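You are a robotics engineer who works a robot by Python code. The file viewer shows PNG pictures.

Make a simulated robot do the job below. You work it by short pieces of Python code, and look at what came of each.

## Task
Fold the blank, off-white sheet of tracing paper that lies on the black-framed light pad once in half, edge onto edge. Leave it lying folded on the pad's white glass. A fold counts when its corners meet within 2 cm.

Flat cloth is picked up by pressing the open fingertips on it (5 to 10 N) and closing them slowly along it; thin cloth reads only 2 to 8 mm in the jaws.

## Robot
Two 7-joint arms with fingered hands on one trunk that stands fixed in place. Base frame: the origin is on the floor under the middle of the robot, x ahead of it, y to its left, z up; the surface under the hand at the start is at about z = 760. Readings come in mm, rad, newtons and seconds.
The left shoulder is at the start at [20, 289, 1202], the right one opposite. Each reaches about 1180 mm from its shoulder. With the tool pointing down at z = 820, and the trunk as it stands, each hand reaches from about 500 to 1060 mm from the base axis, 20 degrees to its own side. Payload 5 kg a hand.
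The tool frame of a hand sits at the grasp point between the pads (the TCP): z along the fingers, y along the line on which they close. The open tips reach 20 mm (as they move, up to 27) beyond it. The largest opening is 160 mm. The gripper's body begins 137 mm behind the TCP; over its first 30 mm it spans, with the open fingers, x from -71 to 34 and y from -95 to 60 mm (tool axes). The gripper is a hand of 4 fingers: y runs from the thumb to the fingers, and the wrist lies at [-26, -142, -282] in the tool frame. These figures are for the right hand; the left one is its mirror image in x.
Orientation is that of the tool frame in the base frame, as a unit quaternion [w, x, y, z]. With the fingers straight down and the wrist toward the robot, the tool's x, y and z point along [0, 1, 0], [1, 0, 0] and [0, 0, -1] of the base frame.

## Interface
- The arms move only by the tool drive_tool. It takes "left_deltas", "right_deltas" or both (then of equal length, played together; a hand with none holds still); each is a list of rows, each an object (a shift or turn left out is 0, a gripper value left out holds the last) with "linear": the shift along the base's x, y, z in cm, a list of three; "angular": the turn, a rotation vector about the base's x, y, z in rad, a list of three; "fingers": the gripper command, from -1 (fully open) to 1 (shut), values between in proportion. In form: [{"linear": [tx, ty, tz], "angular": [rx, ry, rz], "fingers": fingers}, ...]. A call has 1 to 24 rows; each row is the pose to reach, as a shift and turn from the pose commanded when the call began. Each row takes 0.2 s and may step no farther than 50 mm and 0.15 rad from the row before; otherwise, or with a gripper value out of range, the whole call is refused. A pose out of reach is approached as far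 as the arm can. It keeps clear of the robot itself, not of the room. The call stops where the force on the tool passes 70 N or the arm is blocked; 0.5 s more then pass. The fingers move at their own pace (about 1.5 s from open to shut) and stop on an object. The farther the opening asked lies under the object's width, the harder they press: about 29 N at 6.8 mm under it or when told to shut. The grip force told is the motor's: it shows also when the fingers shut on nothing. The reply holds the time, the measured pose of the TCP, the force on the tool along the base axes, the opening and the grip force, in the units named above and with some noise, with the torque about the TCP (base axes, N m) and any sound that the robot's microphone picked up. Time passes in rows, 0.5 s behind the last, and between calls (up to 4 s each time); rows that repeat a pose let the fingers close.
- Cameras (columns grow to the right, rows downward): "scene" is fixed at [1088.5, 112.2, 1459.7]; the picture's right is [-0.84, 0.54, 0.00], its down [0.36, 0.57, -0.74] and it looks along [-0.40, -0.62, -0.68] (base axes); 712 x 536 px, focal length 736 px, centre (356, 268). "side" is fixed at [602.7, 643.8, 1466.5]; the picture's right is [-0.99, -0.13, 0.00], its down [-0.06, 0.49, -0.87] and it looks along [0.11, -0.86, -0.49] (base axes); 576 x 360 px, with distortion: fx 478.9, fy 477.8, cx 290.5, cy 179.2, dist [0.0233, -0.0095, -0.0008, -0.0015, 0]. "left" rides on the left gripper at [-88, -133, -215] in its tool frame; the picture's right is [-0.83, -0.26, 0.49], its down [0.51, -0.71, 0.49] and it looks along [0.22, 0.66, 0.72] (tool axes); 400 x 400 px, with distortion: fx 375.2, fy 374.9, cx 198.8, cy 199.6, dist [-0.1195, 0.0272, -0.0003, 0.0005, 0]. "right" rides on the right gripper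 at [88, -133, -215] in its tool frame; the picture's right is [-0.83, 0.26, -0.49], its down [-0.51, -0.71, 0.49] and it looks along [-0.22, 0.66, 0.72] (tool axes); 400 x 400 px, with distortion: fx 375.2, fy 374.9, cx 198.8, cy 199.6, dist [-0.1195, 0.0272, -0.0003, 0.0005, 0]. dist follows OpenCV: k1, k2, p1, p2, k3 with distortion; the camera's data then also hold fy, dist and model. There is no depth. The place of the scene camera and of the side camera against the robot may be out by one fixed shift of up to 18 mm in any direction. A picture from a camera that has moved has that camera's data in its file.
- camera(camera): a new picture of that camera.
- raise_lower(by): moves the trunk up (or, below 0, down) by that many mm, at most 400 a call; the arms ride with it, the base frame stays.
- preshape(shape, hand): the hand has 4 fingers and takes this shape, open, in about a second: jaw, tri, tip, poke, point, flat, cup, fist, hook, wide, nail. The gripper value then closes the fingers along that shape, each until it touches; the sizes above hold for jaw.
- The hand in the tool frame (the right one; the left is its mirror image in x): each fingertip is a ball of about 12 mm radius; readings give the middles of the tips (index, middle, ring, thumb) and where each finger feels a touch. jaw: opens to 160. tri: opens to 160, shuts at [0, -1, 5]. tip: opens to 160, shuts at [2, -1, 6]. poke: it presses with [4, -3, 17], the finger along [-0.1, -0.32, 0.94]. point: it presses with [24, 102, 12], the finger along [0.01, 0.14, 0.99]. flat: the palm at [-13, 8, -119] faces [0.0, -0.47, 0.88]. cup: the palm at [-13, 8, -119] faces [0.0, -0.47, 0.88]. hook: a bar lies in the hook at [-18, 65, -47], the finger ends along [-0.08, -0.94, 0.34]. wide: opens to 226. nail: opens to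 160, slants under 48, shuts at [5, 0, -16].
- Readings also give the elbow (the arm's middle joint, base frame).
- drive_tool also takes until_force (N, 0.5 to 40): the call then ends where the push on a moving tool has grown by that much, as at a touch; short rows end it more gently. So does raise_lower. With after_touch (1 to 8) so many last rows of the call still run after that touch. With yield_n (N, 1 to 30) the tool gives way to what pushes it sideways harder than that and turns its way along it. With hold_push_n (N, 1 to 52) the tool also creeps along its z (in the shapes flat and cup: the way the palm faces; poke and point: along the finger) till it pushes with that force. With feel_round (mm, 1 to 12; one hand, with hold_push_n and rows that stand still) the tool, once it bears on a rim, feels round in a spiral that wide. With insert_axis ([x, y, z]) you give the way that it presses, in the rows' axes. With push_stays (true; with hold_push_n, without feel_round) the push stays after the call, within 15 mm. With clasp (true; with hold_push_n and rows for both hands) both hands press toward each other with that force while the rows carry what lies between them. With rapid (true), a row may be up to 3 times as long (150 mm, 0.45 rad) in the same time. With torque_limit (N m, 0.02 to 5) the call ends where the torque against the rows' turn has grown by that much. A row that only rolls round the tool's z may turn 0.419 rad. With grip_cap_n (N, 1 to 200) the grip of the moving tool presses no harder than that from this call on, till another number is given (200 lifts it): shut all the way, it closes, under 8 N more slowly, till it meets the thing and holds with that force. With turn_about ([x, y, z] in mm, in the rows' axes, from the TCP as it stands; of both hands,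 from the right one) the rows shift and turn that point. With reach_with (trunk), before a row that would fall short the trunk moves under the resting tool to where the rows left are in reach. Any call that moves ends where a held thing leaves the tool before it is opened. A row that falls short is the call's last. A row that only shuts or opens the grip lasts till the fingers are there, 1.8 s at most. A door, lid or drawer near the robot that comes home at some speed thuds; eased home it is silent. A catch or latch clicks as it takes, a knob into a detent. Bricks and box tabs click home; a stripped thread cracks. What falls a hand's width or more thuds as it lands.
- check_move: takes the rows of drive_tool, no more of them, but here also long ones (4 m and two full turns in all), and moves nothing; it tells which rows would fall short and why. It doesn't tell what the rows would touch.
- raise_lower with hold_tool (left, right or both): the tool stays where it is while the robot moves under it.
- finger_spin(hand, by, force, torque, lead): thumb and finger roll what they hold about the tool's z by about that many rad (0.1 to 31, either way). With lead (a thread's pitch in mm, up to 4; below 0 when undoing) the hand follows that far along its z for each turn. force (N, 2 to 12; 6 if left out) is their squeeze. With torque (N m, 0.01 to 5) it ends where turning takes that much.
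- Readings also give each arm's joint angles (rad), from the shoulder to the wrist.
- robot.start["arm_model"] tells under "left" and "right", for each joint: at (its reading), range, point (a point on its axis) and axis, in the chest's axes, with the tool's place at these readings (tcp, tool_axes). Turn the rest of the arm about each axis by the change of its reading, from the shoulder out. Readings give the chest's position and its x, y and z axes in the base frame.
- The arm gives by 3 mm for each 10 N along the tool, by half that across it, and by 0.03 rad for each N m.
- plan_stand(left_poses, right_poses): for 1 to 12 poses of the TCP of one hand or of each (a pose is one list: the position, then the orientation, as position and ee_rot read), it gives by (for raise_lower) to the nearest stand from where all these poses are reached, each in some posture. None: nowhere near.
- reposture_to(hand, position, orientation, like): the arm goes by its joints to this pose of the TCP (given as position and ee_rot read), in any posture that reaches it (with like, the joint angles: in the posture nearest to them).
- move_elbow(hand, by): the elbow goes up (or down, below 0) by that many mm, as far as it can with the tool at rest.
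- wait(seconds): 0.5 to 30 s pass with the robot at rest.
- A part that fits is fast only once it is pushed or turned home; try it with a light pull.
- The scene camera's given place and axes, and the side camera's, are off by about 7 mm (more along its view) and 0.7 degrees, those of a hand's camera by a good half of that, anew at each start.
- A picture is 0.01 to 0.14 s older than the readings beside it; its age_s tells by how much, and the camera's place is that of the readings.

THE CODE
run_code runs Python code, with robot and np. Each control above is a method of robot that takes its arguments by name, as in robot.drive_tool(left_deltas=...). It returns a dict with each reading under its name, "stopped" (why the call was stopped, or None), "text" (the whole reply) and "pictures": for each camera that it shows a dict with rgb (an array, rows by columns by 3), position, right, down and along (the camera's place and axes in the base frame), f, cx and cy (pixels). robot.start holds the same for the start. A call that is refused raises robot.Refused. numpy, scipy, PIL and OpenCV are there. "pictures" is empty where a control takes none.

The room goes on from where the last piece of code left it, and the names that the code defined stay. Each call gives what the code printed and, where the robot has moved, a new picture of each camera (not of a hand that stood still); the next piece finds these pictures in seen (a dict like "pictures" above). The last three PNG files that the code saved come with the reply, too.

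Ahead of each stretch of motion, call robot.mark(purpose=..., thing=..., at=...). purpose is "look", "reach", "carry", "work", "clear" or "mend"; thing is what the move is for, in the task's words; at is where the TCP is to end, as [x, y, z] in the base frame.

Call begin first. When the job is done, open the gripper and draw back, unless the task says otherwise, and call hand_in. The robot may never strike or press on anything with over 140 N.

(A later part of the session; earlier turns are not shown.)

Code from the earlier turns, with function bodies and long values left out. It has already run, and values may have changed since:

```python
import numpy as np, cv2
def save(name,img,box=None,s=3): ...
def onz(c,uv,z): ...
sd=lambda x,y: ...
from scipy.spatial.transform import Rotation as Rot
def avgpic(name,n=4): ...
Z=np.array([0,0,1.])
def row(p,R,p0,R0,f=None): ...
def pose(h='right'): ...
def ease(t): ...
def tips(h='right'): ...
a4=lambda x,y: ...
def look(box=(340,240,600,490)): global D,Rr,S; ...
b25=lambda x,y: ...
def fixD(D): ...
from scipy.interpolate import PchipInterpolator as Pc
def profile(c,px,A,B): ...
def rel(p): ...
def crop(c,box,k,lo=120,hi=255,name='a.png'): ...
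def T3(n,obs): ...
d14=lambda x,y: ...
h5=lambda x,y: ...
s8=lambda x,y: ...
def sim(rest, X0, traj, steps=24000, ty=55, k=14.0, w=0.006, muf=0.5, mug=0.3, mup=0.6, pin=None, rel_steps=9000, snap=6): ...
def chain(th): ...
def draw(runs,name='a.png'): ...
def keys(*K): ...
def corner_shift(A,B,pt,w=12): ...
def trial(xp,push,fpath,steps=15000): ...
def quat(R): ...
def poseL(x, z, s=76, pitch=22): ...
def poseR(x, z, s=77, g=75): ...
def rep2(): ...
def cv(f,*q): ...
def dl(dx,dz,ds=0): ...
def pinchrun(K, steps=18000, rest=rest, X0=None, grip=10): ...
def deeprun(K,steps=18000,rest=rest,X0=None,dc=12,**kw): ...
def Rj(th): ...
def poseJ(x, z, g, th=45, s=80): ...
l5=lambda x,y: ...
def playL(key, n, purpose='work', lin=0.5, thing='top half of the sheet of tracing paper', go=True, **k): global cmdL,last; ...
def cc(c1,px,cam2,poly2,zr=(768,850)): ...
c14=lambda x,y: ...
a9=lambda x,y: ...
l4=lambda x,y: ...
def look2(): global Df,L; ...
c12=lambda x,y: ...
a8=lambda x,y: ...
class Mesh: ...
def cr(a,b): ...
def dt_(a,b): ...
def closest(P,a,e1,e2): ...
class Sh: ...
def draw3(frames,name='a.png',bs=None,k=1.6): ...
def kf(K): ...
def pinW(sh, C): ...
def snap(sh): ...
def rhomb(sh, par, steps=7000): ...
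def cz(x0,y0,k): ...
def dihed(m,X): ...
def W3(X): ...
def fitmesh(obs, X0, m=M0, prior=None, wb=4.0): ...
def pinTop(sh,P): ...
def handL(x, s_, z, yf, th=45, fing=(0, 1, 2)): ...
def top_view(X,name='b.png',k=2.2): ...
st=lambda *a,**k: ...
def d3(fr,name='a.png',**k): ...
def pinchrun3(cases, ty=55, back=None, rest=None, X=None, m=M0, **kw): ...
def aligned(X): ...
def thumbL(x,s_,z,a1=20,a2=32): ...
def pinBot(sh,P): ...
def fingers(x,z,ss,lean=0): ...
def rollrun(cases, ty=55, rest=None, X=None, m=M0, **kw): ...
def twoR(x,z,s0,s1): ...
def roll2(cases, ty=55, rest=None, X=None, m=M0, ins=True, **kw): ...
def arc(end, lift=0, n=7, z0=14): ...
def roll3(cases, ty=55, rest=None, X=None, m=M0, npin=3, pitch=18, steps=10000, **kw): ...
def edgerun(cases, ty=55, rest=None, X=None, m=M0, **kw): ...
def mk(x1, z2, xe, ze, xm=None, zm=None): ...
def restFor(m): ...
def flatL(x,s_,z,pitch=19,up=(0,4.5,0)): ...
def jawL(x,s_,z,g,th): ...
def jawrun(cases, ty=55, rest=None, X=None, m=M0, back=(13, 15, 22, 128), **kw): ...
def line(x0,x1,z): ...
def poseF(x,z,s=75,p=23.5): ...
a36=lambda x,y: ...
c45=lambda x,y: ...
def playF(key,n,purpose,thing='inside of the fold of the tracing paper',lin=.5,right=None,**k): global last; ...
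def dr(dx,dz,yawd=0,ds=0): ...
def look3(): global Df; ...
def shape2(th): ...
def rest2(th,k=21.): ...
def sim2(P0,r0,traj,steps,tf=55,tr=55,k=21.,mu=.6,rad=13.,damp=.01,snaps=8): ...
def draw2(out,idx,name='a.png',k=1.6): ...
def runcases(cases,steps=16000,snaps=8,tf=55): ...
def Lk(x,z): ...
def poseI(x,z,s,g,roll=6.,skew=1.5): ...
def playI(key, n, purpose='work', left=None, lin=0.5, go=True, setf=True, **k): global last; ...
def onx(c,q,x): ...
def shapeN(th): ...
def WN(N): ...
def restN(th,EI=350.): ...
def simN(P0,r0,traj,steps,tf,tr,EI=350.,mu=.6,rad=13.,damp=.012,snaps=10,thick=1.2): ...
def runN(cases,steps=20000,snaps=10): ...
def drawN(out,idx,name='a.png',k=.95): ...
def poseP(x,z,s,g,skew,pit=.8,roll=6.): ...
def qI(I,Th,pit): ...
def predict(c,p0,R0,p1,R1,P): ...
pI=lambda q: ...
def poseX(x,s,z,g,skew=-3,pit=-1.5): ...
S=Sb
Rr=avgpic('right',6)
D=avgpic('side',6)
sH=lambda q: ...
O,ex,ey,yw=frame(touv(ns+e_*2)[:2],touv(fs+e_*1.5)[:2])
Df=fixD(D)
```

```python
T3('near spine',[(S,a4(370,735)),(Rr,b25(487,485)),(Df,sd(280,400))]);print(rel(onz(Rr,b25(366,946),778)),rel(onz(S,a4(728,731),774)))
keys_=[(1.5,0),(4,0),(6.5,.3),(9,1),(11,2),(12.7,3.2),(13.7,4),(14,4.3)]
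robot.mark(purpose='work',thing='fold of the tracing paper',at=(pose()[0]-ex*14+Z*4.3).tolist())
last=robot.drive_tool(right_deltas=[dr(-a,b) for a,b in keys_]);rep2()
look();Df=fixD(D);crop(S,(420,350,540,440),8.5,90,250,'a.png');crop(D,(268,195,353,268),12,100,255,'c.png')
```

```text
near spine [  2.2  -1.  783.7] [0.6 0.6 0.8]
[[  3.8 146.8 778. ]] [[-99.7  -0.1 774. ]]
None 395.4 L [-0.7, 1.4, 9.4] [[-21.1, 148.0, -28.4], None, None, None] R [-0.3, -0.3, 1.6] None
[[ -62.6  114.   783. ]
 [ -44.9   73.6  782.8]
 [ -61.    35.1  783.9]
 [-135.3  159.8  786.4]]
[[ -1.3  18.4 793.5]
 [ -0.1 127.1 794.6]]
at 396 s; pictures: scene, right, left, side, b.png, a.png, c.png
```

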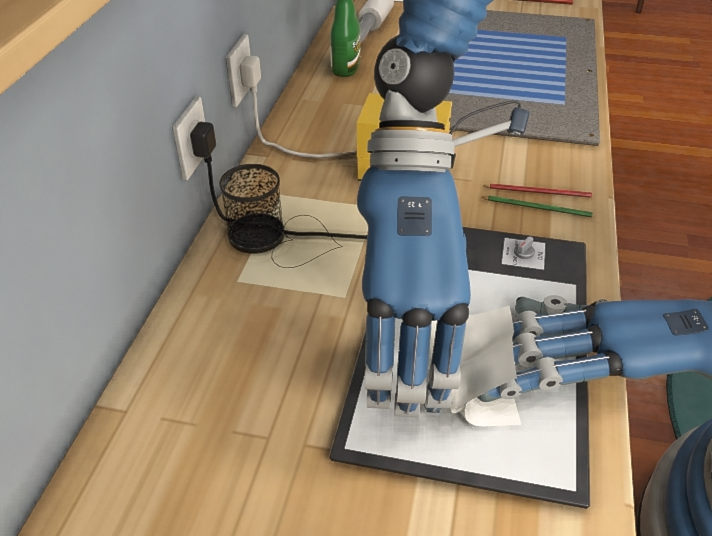

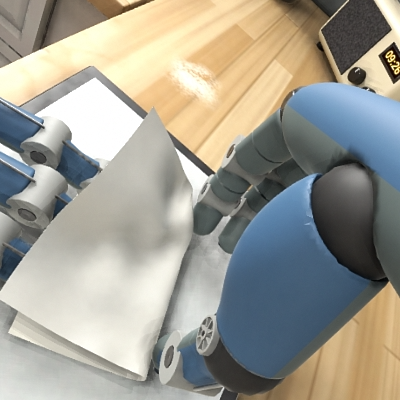

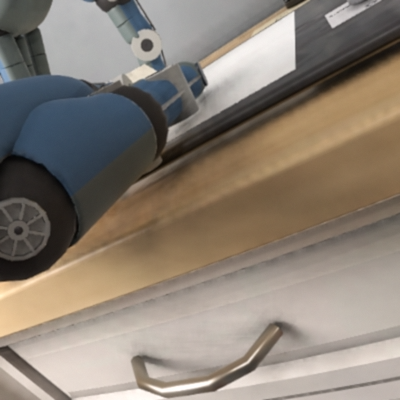

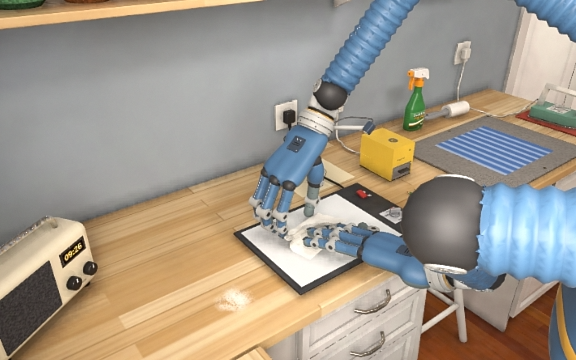

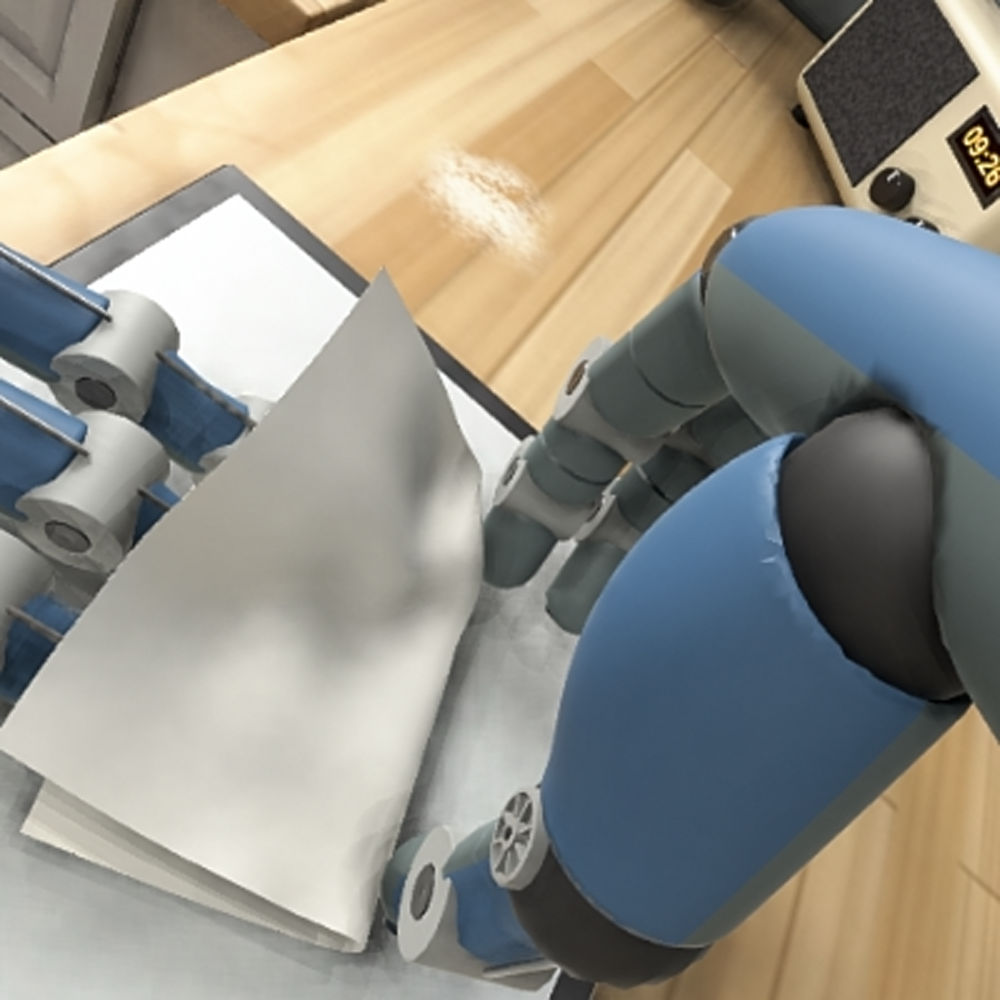

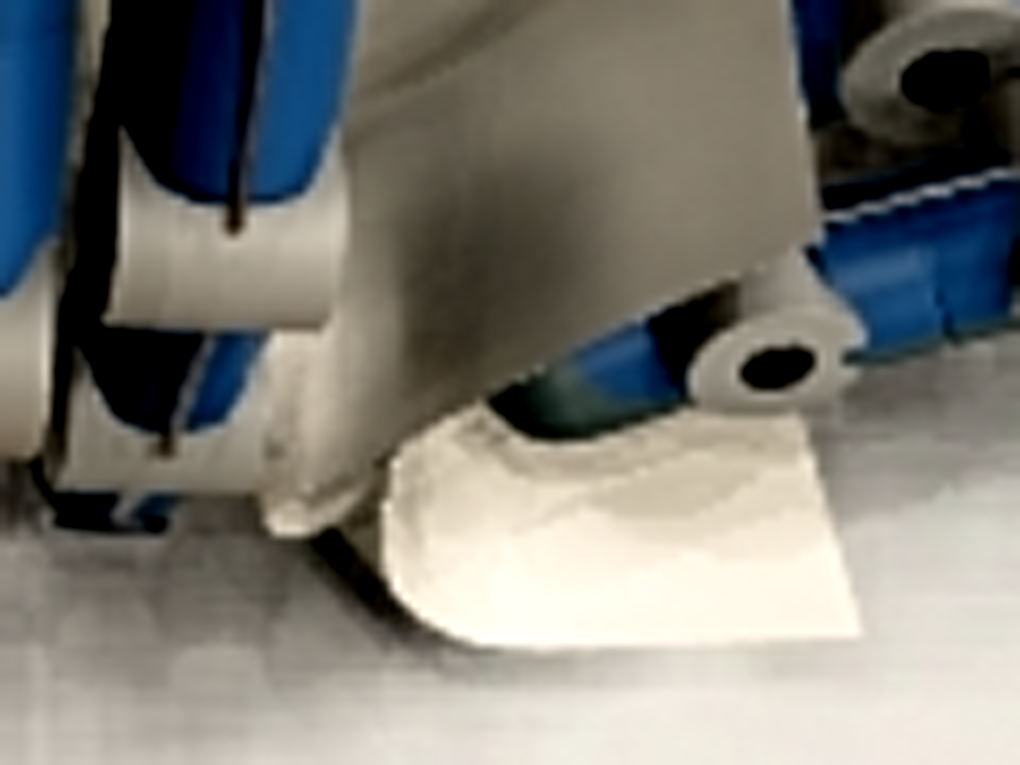

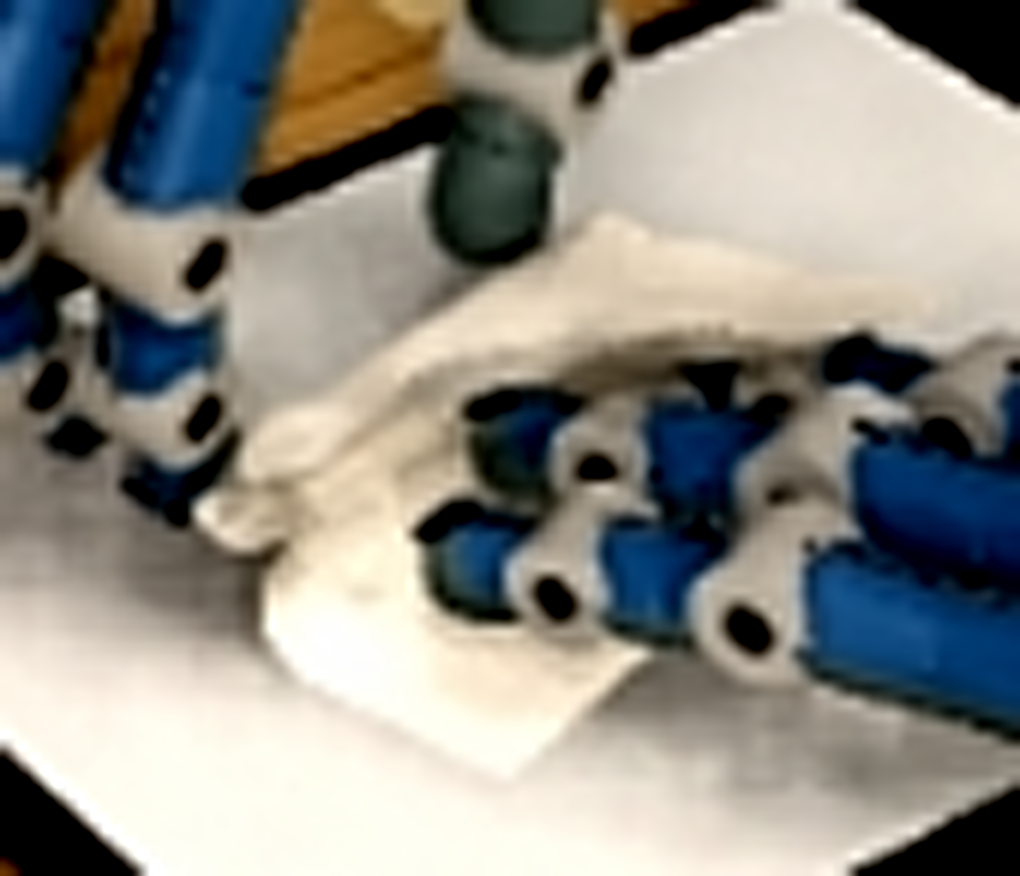

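```python
S=avgpic('scene',10);D=avgpic('side',10);Df=fixD(D);Rr=avgpic('right',8)
crop(S,(440,390,500,435),17,80,255,'a.png');crop(D,(278,222,318,258),25,120,255,'c.png');crop(Rr,(0,285,175,400),6,90,245,'b.png')
sJ=cz(420,350,8.5);dJ=cz(268,195,12)
T3('spine',[(S,sJ((268,520))),(Df,dJ((197,515)))]);T3('wall',[(S,sJ((385,560))),(Df,dJ((263,600)))]);T3('near top',[(S,sJ((822,238))),(Rr,b25(385,266))])
print(profile(S,[sJ(q) for q in [(860,635),(560,645),(480,643),(420,618),(387,565),(388,500),(395,465)]],O+Z*771.5,O+Z*771.5-ex*100).round(1).tolist())
T3('far spine',[(Rr,b25(362,950)),(Df,dJ((600,213)))])
```

```text
spine [-18.6   4.3 796.8] [0. 0.]
wall [-35.    4.8 784.3] [1.1 1.1]
near top [-81.2   3.6 849.9] [1.9 1.9]
[[99.2, 770.3], [58.9, 771.8], [48.1, 773.3], [39.5, 779.6], [33.9, 791.6], [32.6, 805.6], [32.8, 812.9]]
far spine [-14.6 150.2 789.4] [2. 2.]
at 396 s; pictures: a.png, c.png, b.png
```

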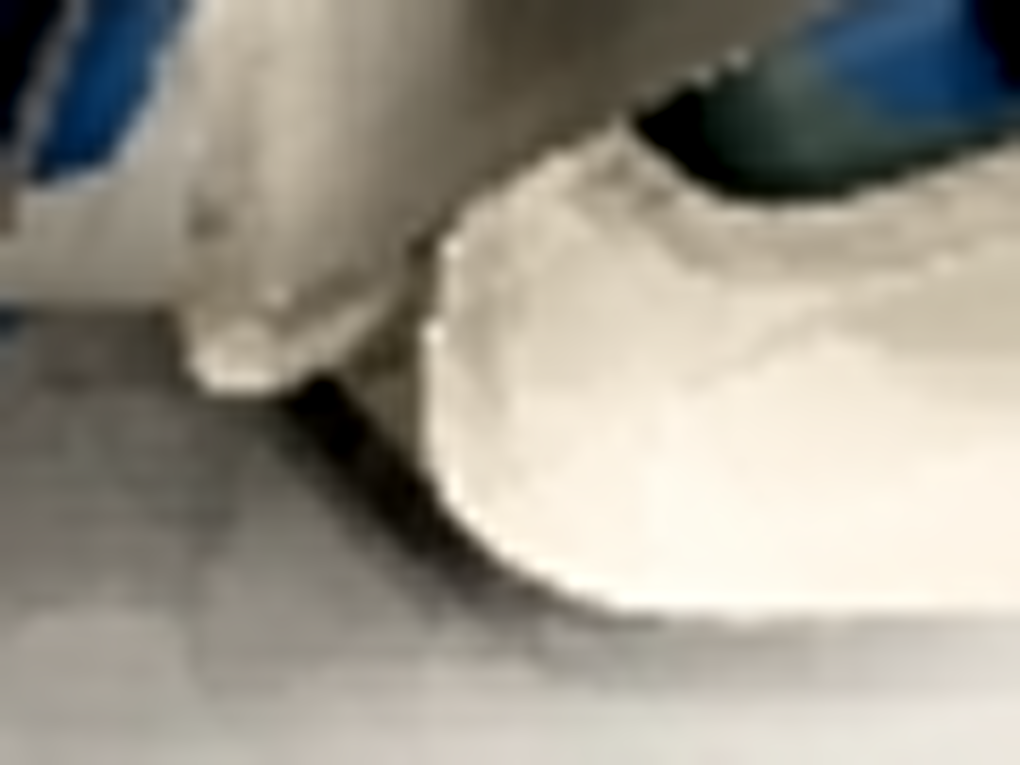

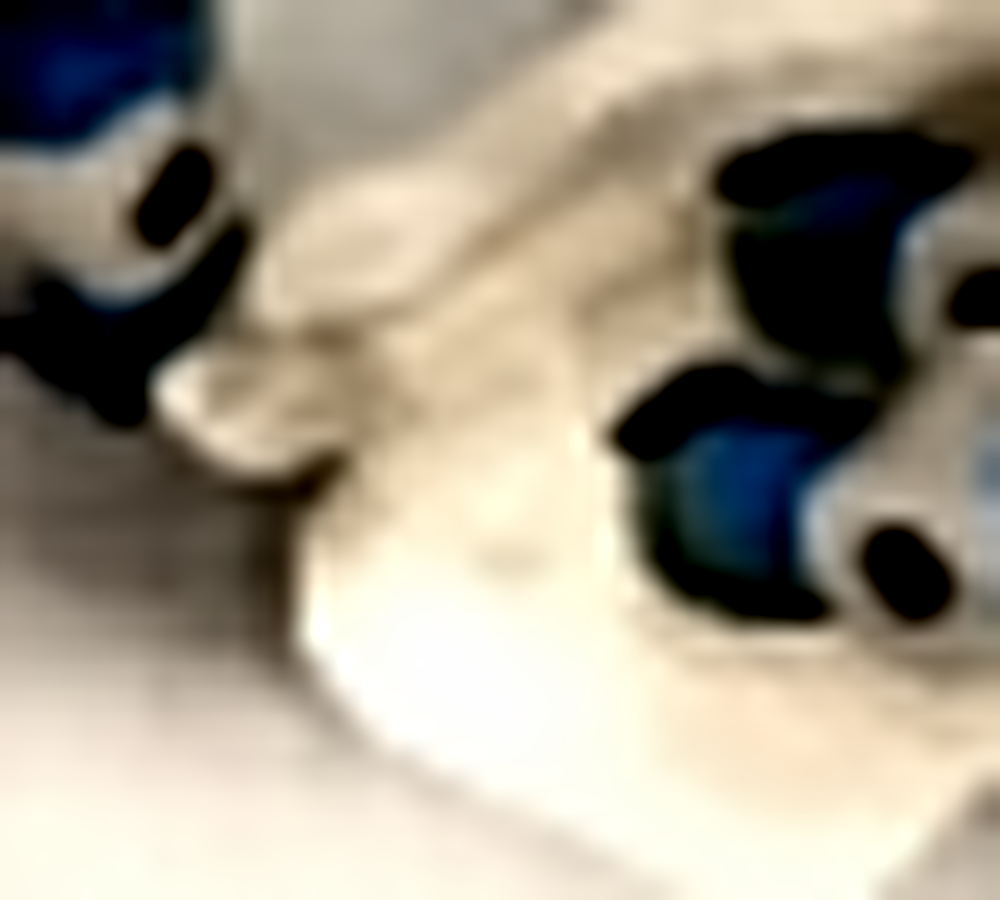

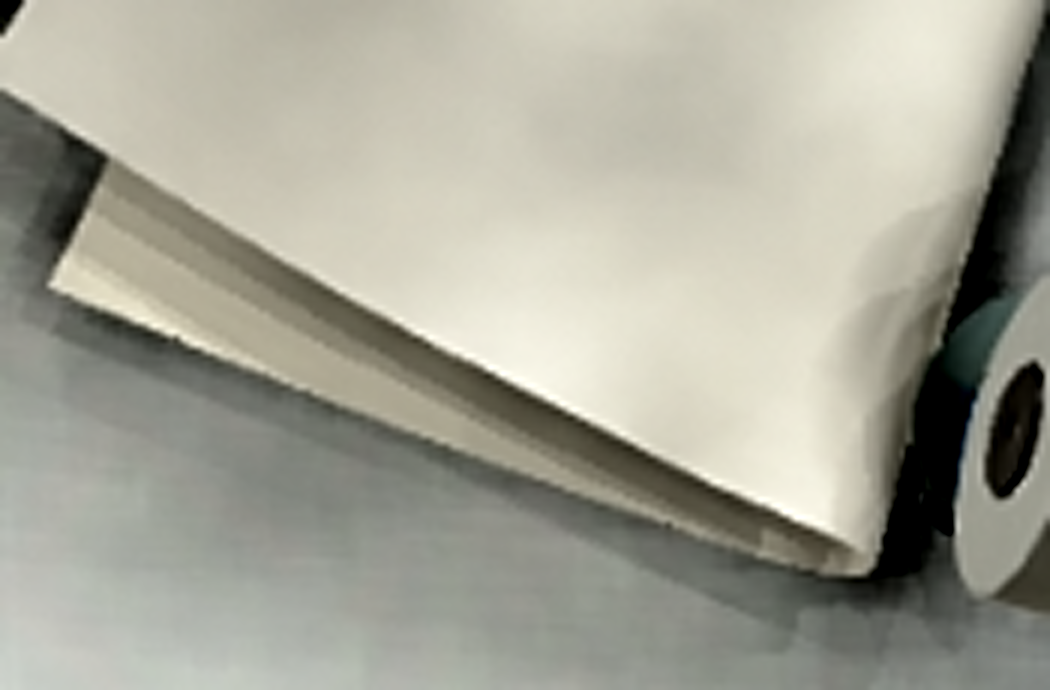

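```python
n=6
robot.mark(purpose='work',thing='fold of the tracing paper',at=(pose()[0]+ex*.5+Z*10).tolist())
last=robot.drive_tool(right_deltas=[dr(.5*ease(i/n),10*ease(i/n)) for i in range(1,n+1)]);rep2()
def look4():
    global S,D,Df,Rr
    S=avgpic('scene',6);D=avgpic('side',6);Df=fixD(D);Rr=avgpic('right',6)
    crop(S,(420,350,540,440),8.5,80,250,'a.png');crop(D,(268,195,353,268),12,100,255,'c.png');save('b.png',Rr['rgb'].astype(np.uint8),None,2.5)
look4()
```

```text
None 397.0 L [1.0, -0.2, 10.0] None R [0.2, 0.2, 0.9] None
[[ -62.1  113.9  782.3]
 [ -44.4   73.5  782. ]
 [ -60.5   35.   783.2]
 [-134.8  159.8  786. ]]
[[  2.   22.4 802.9]
 [  2.6 127.6 805.3]]
at 397 s; pictures: scene, right, left, side, a.png, c.png, b.png
```

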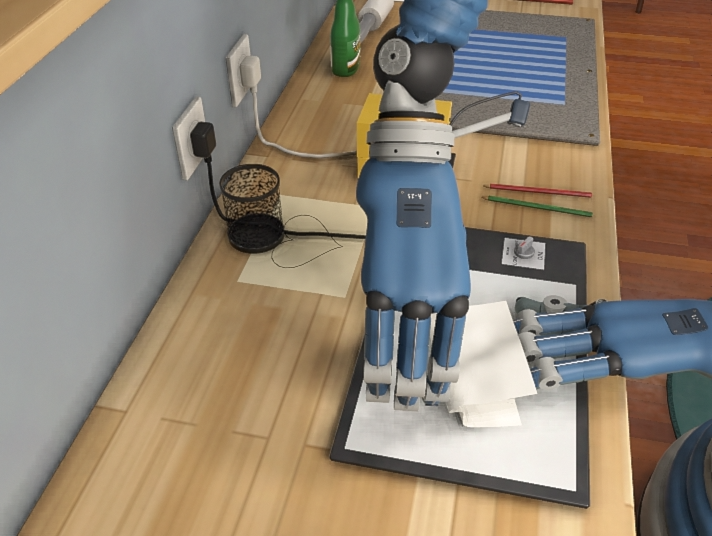

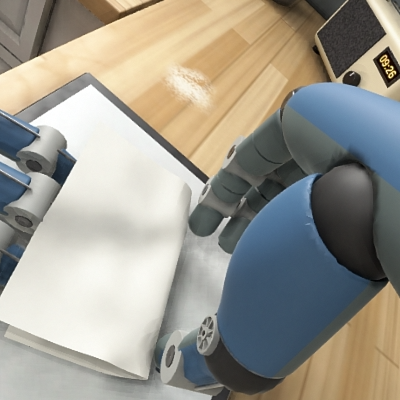

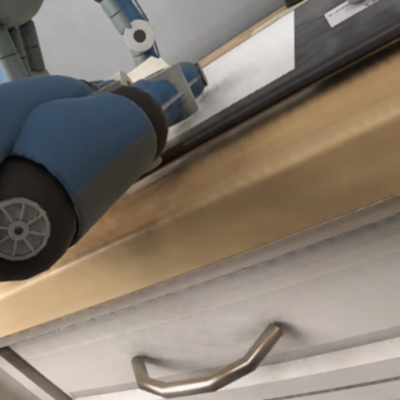

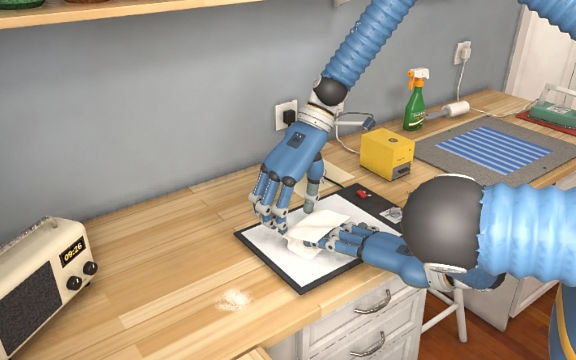

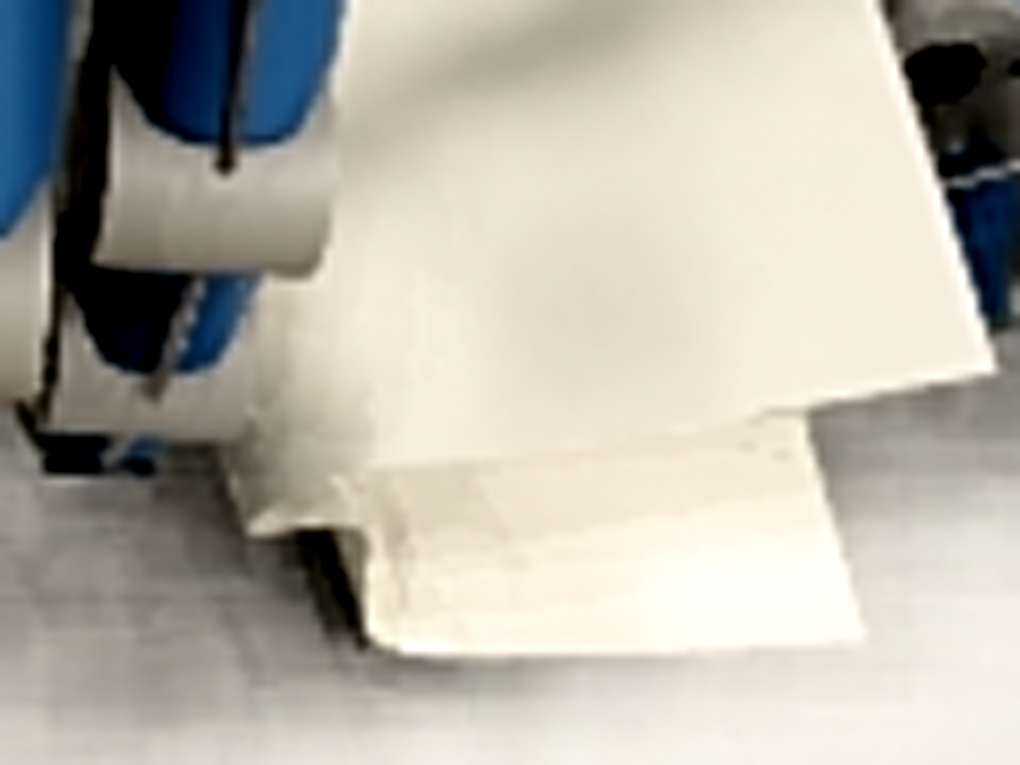

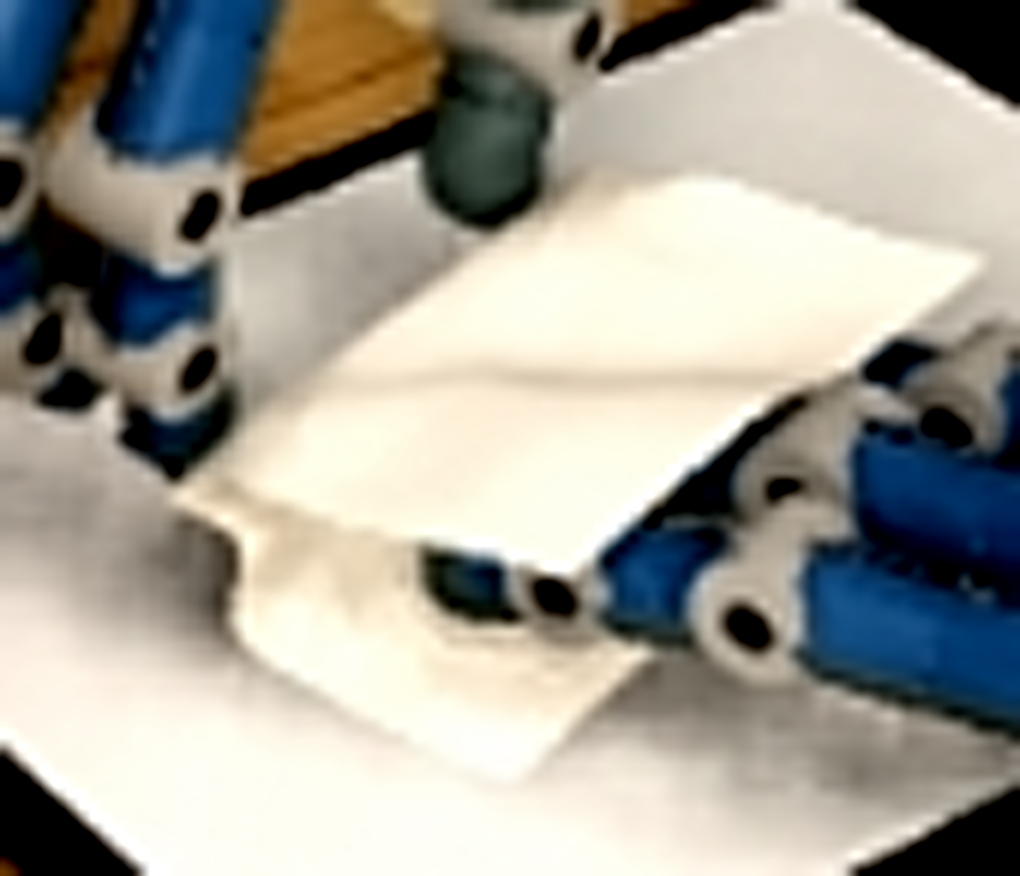

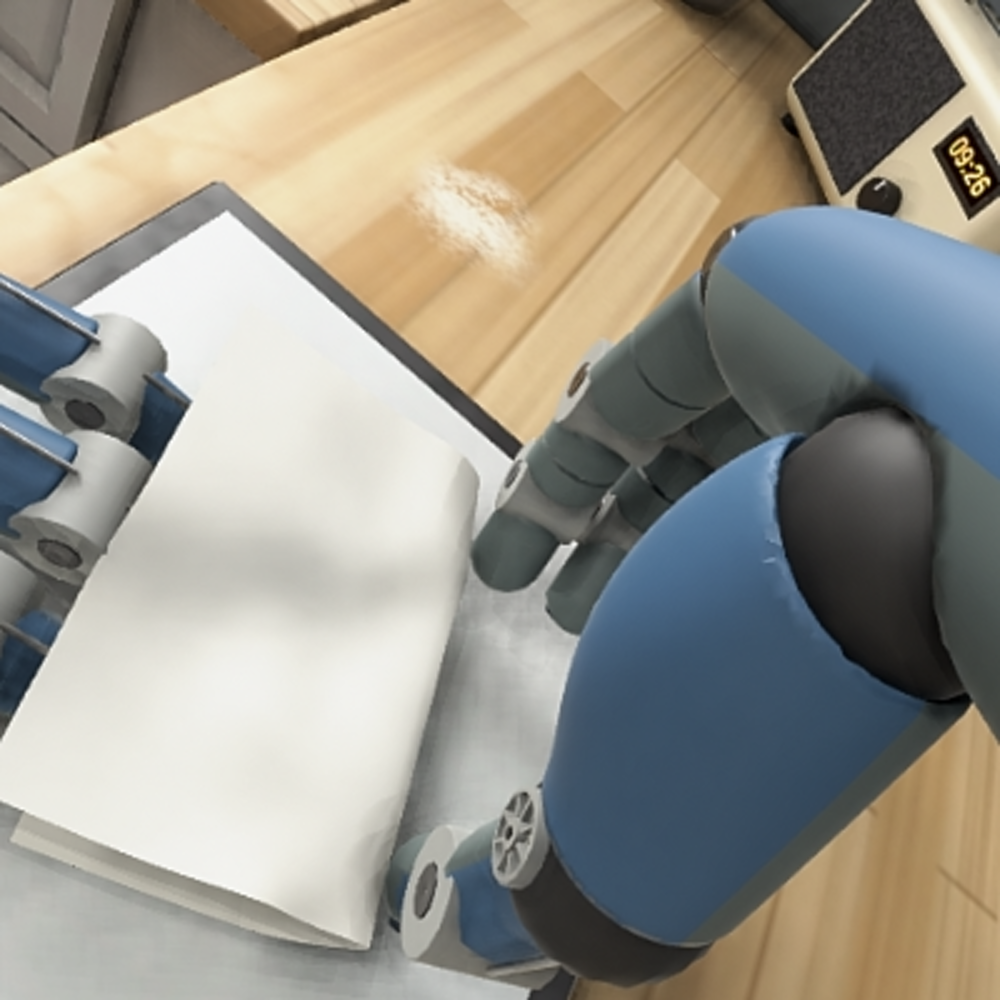

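```python
T3('spine',[(S,sJ((247,530))),(Df,dJ((172,497))),(Rr,b25(479,480))]);T3('mid',[(S,sJ((362,530))),(Df,dJ((240,540)))]);T3('K',[(S,sJ((375,645))),(Df,dJ((237,640)))]);T3('far spine',[(Rr,b25(369,949)),(Df,dJ((595,178)))])
n=7
robot.mark(purpose='mend',thing='fold of the tracing paper',at=(pose()[0]+ex*17-Z*13).tolist())
last=robot.drive_tool(right_deltas=[dr(17*ease(min(1,i/5.5)),-13*ease(np.clip((i-2.5)/4.5,0,1))) for i in range(1,n+1)]);rep2()
look4()
```

```text
spine [-15.1   0.9 800.6] [0.7 0.9 0.6]
mid [-30.5   2.  797.2] [0.3 0.3]
K [-33.3  -2.4 777.3] [0.1 0.1]
far spine [-13.6 148.9 798.9] [2.3 2.3]
None 399.1 L [-0.6, 0.7, 10.1] None R [0.4, 0.5, -0.4] None
[[ -62.4  114.7  782.2]
 [ -44.6   74.3  782.1]
 [ -60.6   35.8  783.3]
 [-135.2  160.4  785.8]]
[[ 19.   22.  791.2]
 [ 19.3 127.1 793.4]]
at 399 s; pictures: scene, right, side, a.png, c.png, b.png
```

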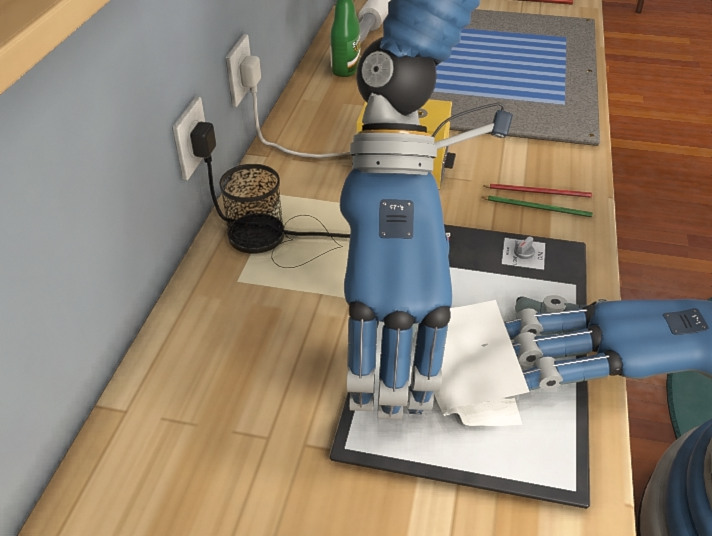

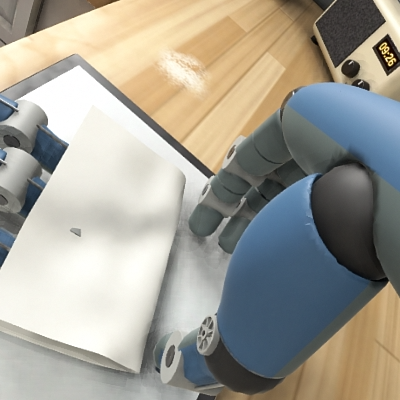

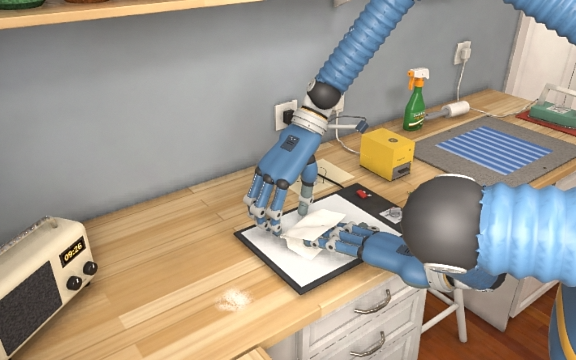

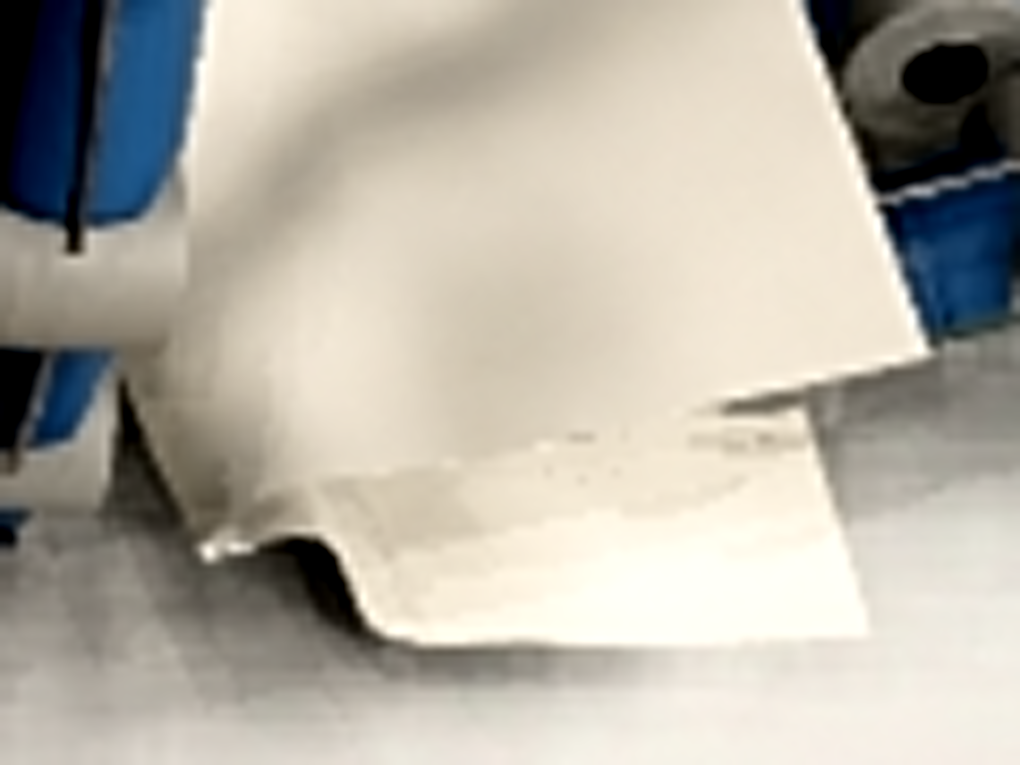

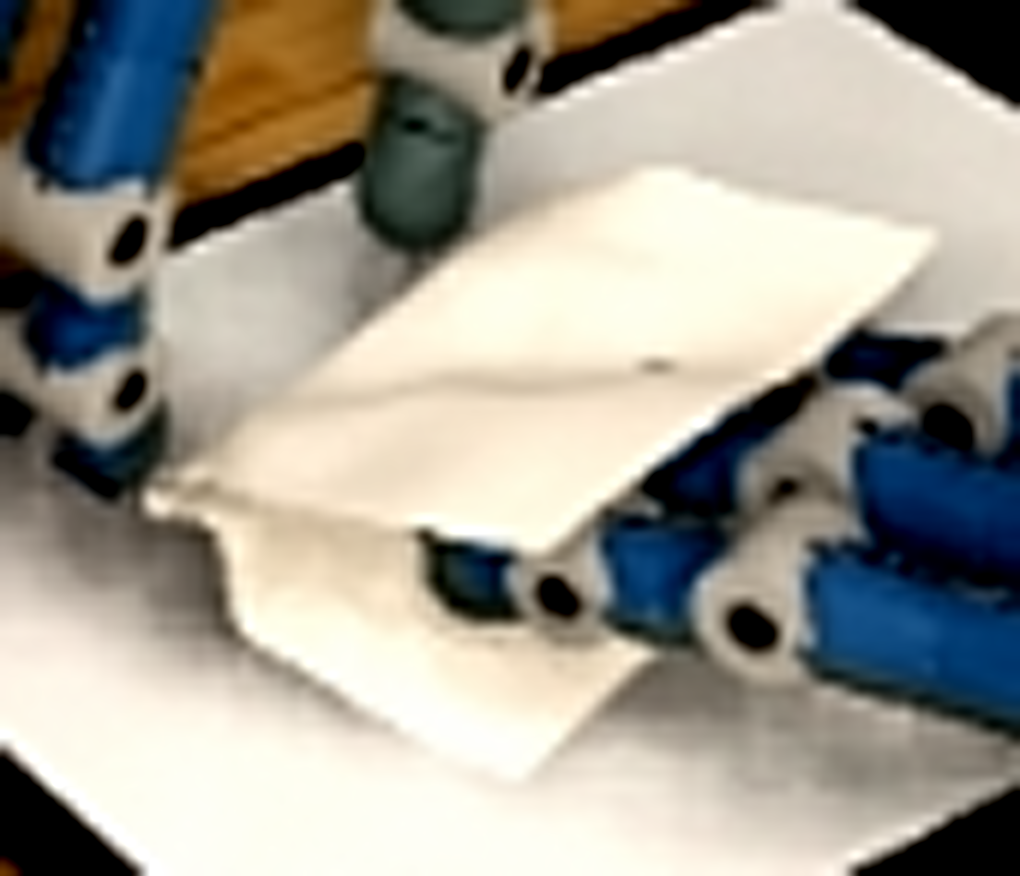

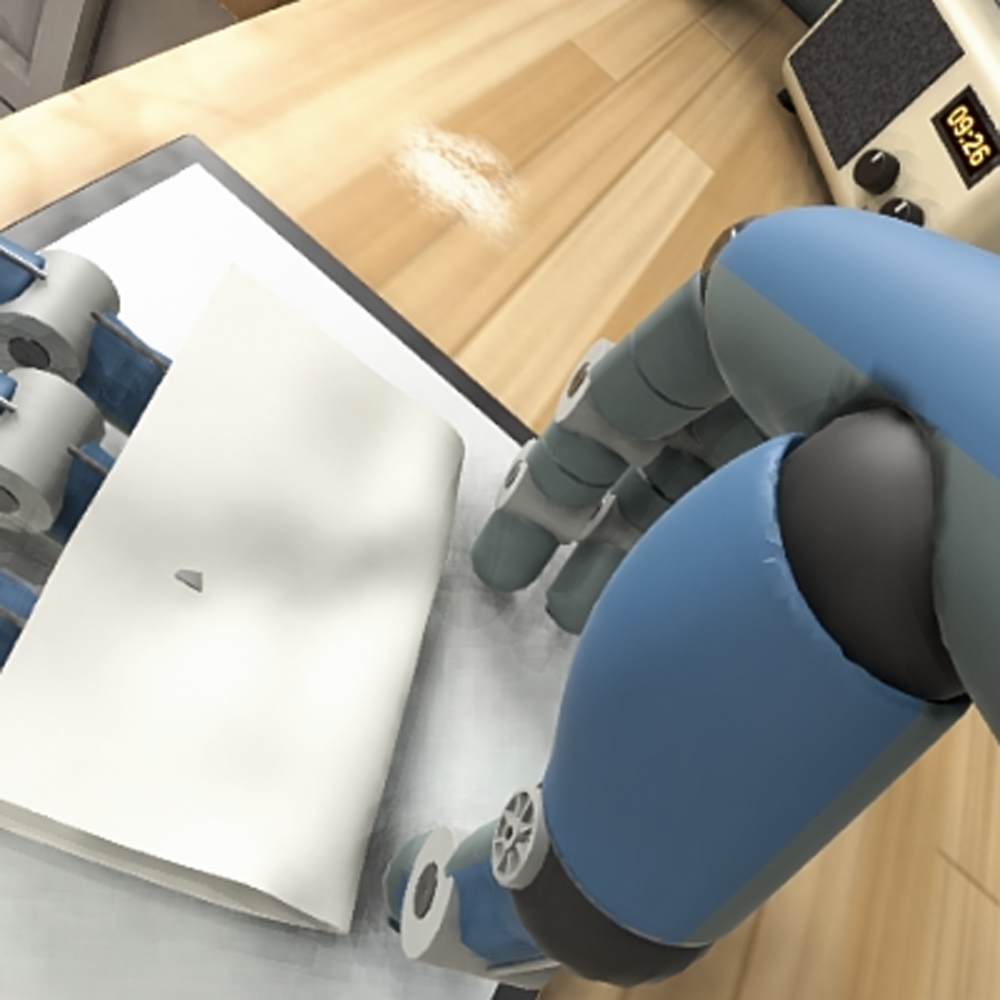

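```python
T3('spine',[(S,sJ((202,555))),(Df,dJ((143,508))),(Rr,b25(464,452))]);T3('mid',[(S,sJ((322,537))),(Df,dJ((212,525)))]);T3('K',[(S,sJ((380,635))),(Df,dJ((242,638)))]);T3('B1',[(S,sJ((300,487))),(Df,dJ((215,482)))])
print(cc(S,[sJ(q) for q in [(180,505),(150,445),(125,385)]],Rr,[b25(*q) for q in [(464,452),(452,520),(438,590),(415,660),(395,740),(372,830),(347,933)]]).round(1))
for z in (784,788,792,796):print(z,[rel(onz(Rr,b25(*q),z))[0,:2].round(1).tolist() for q in [(452,520),(438,590),(415,660),(395,740),(372,830),(347,933)]])
Lr=avgpic('left',6)
T3('far B',[(Rr,b25(258,886)),(Df,dJ((665,168)))]);T3('far spine',[(Rr,b25(347,933)),(Df,dJ((565,205)))])
crop(Rr,(0,300,175,400),6,90,245,'b.png');crop(S,(425,380,500,435),14,80,255,'a.png');crop(D,(274,218,318,258),24,120,255,'c.png')
```

```text
spine [ -9.2  -0.1 796.4] [0.2 0.7 0.5]
mid [-24.8   0.2 799.1] [0.6 0.6]
K [-34.   -1.5 777.8] [0.4 0.4]
B1 [-22.2   4.2 805.3] [1.1 1.1]
[[ -8.    9.1 794.5   0.1]
 [ -6.   20.8 792.    0.1]
 [ -4.4  32.  790.5   0.2]]
784 [[-2.8, 17.3], [-0.9, 43.9], [-1.9, 69.2], [-1.2, 94.3], [-0.6, 119.7], [0.3, 145.6]]
788 [[-4.2, 20.5], [-2.4, 46.7], [-3.3, 71.5], [-2.6, 96.2], [-2.1, 121.1], [-1.2, 146.6]]
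792 [[-5.6, 23.8], [-3.8, 49.5], [-4.8, 73.9], [-4.1, 98.0], [-3.5, 122.5], [-2.7, 147.6]]
796 [[-7.1, 27.1], [-5.3, 52.3], [-6.2, 76.2], [-5.5, 99.9], [-5.0, 124.0], [-4.1, 148.5]]
far B [-31.6 149.1 807.4] [1.3 1.3]
far spine [ -5.3 148.2 789.7] [3.4 3.4]
at 399 s; pictures: b.png, a.png, c.png
```

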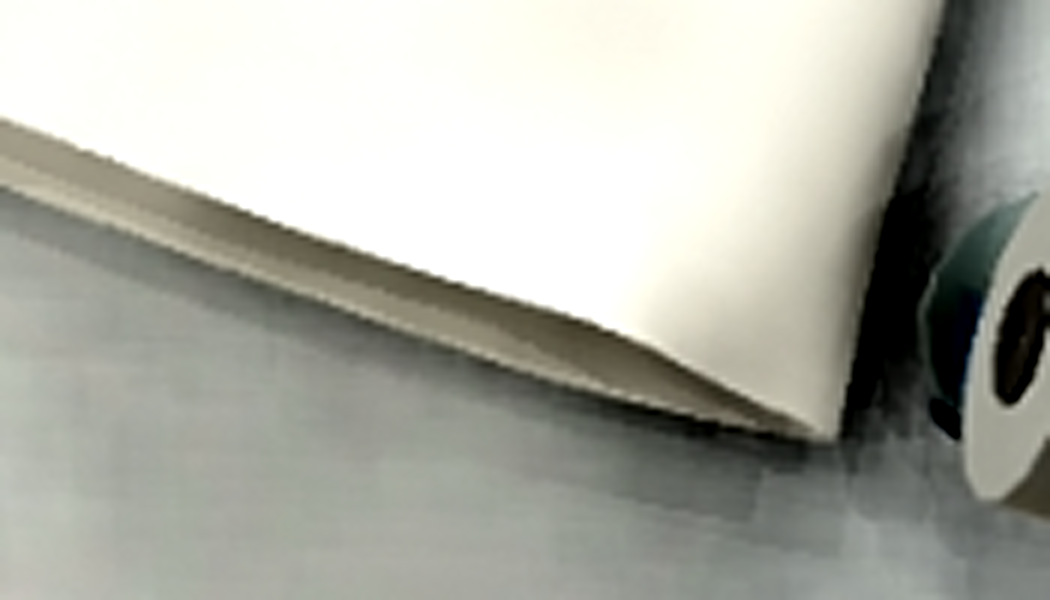

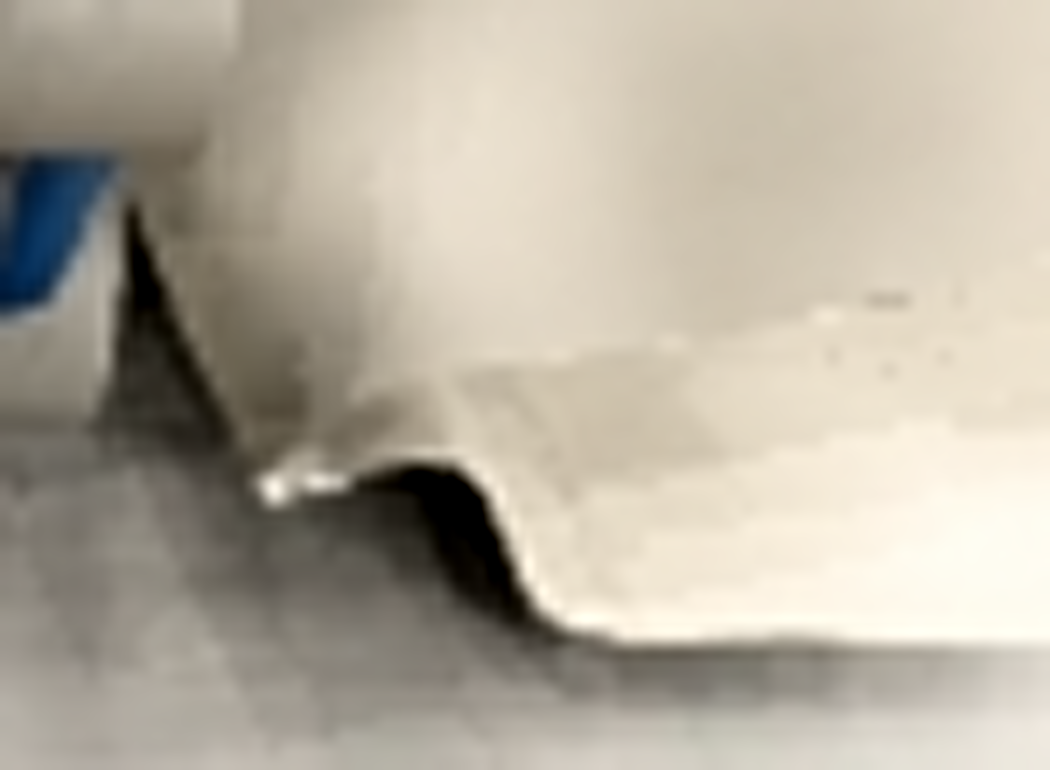

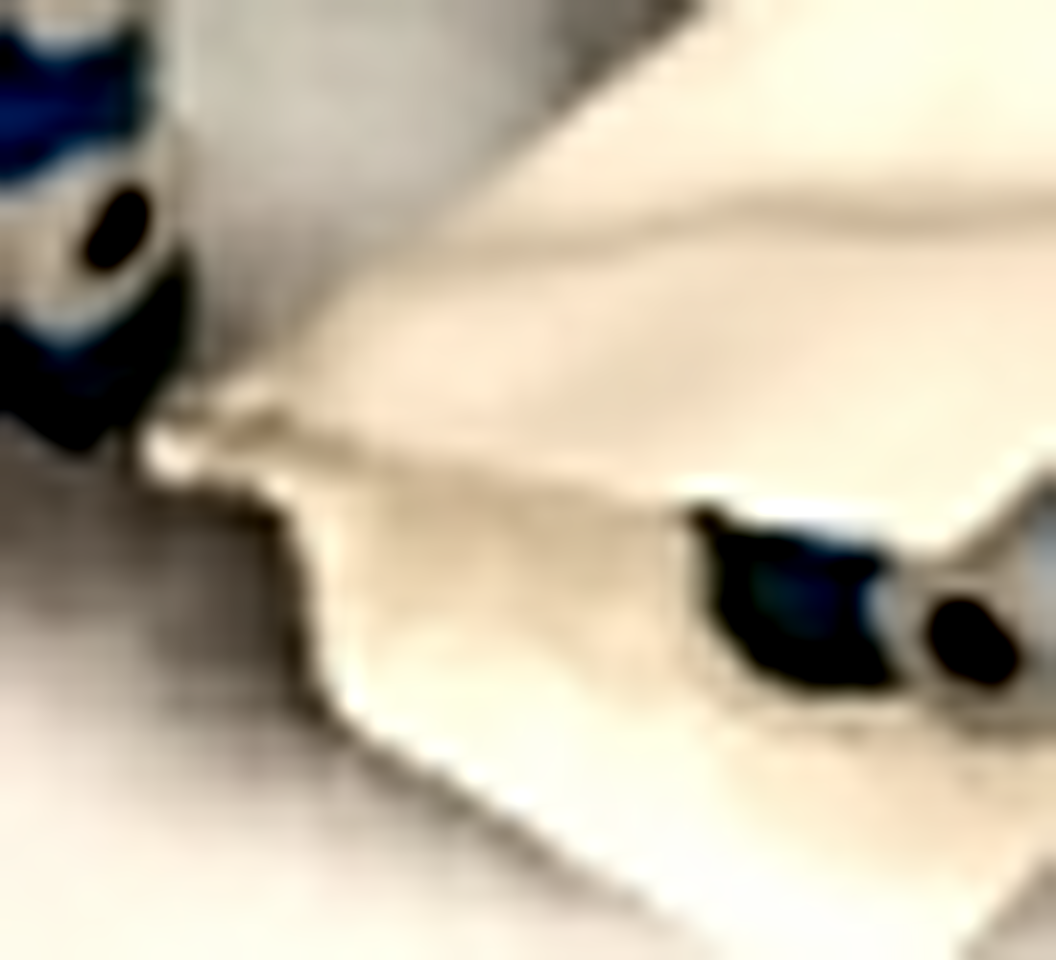

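```python
def pose2p(I,Th,g=None):
    # index and thumb centres (x,s,z) -> right pose
    I=np.array(I,float);Th=np.array(Th,float);d=Th-I;g=np.sqrt(d@d-11**2)-25.6
    a=np.array([10.9,g/2+12.3,6.4]);b=np.array([-.3,-(g/2+13.3),4.3]);p,R=poseP(0,790,75,g,np.degrees(np.arctan2(d[0],d[1])),0,2.)
    dz=(R@(b-a))[2];R=Rot.from_rotvec(ex*(dz-d[2])/d[1]).as_matrix()@R;c=(I+Th)/2
    return O+ex*c[0]+ey*c[1]+Z*c[2]-R@((a+b)/2),R,g
def play2p(keys,n,purpose='mend',lin=.6,setf=True,left=None,**k):
    global last
    p0,R0=pose();T=rel(tips());key=np.array([np.r_[T[0],T[3]]]+[np.r_[a,b] for a,b in keys]);f=Pc(np.linspace(0,1,len(key)),key)
    pa,Ra,ga=pose2p(T[0],T[3]);dp=p0-pa;dq=R0@Ra.T;dg=last['right_finger_gap']-ga;rows=[]
    for i in range(1,n+1):
        q=f(lin*i/n+(1-lin)*ease(i/n));p,R,g=pose2p(q[:3],q[3:]);rows.append(row(p+dp,dq@R,p0,R0,np.clip(1-(g+dg)/80,-1,1) if setf else None))
    robot.mark(purpose=purpose,thing='fold of the tracing paper',at=(p+dp).tolist())
    if left is not None:k['left_deltas']=left
    last=robot.drive_tool(right_deltas=rows,**k);rep2()
play2p([((12,13,786.8),(19,129,789.5)),((3,13,786.8),(12,129,789.5)),((-1,13,792),(7.5,129,793.5)),((-5,13,798),(2.5,129,798.5))],14)
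look4()
```

```text
None 402.5 L [-1.0, 0.9, 9.6] [[-19.8, 147.7, -29.0], None, None, None] R [0.8, 0.4, 0.1] None
[[ -65.4  113.3  782.6]
 [ -47.6   73.5  782.8]
 [ -62.7   34.9  783.5]
 [-137.6  159.3  786.2]]
[[ -7.6  10.  796.5]
 [  2.4 127.9 797.4]]
at 403 s; pictures: scene, right, left, side, a.png, c.png, b.png
```

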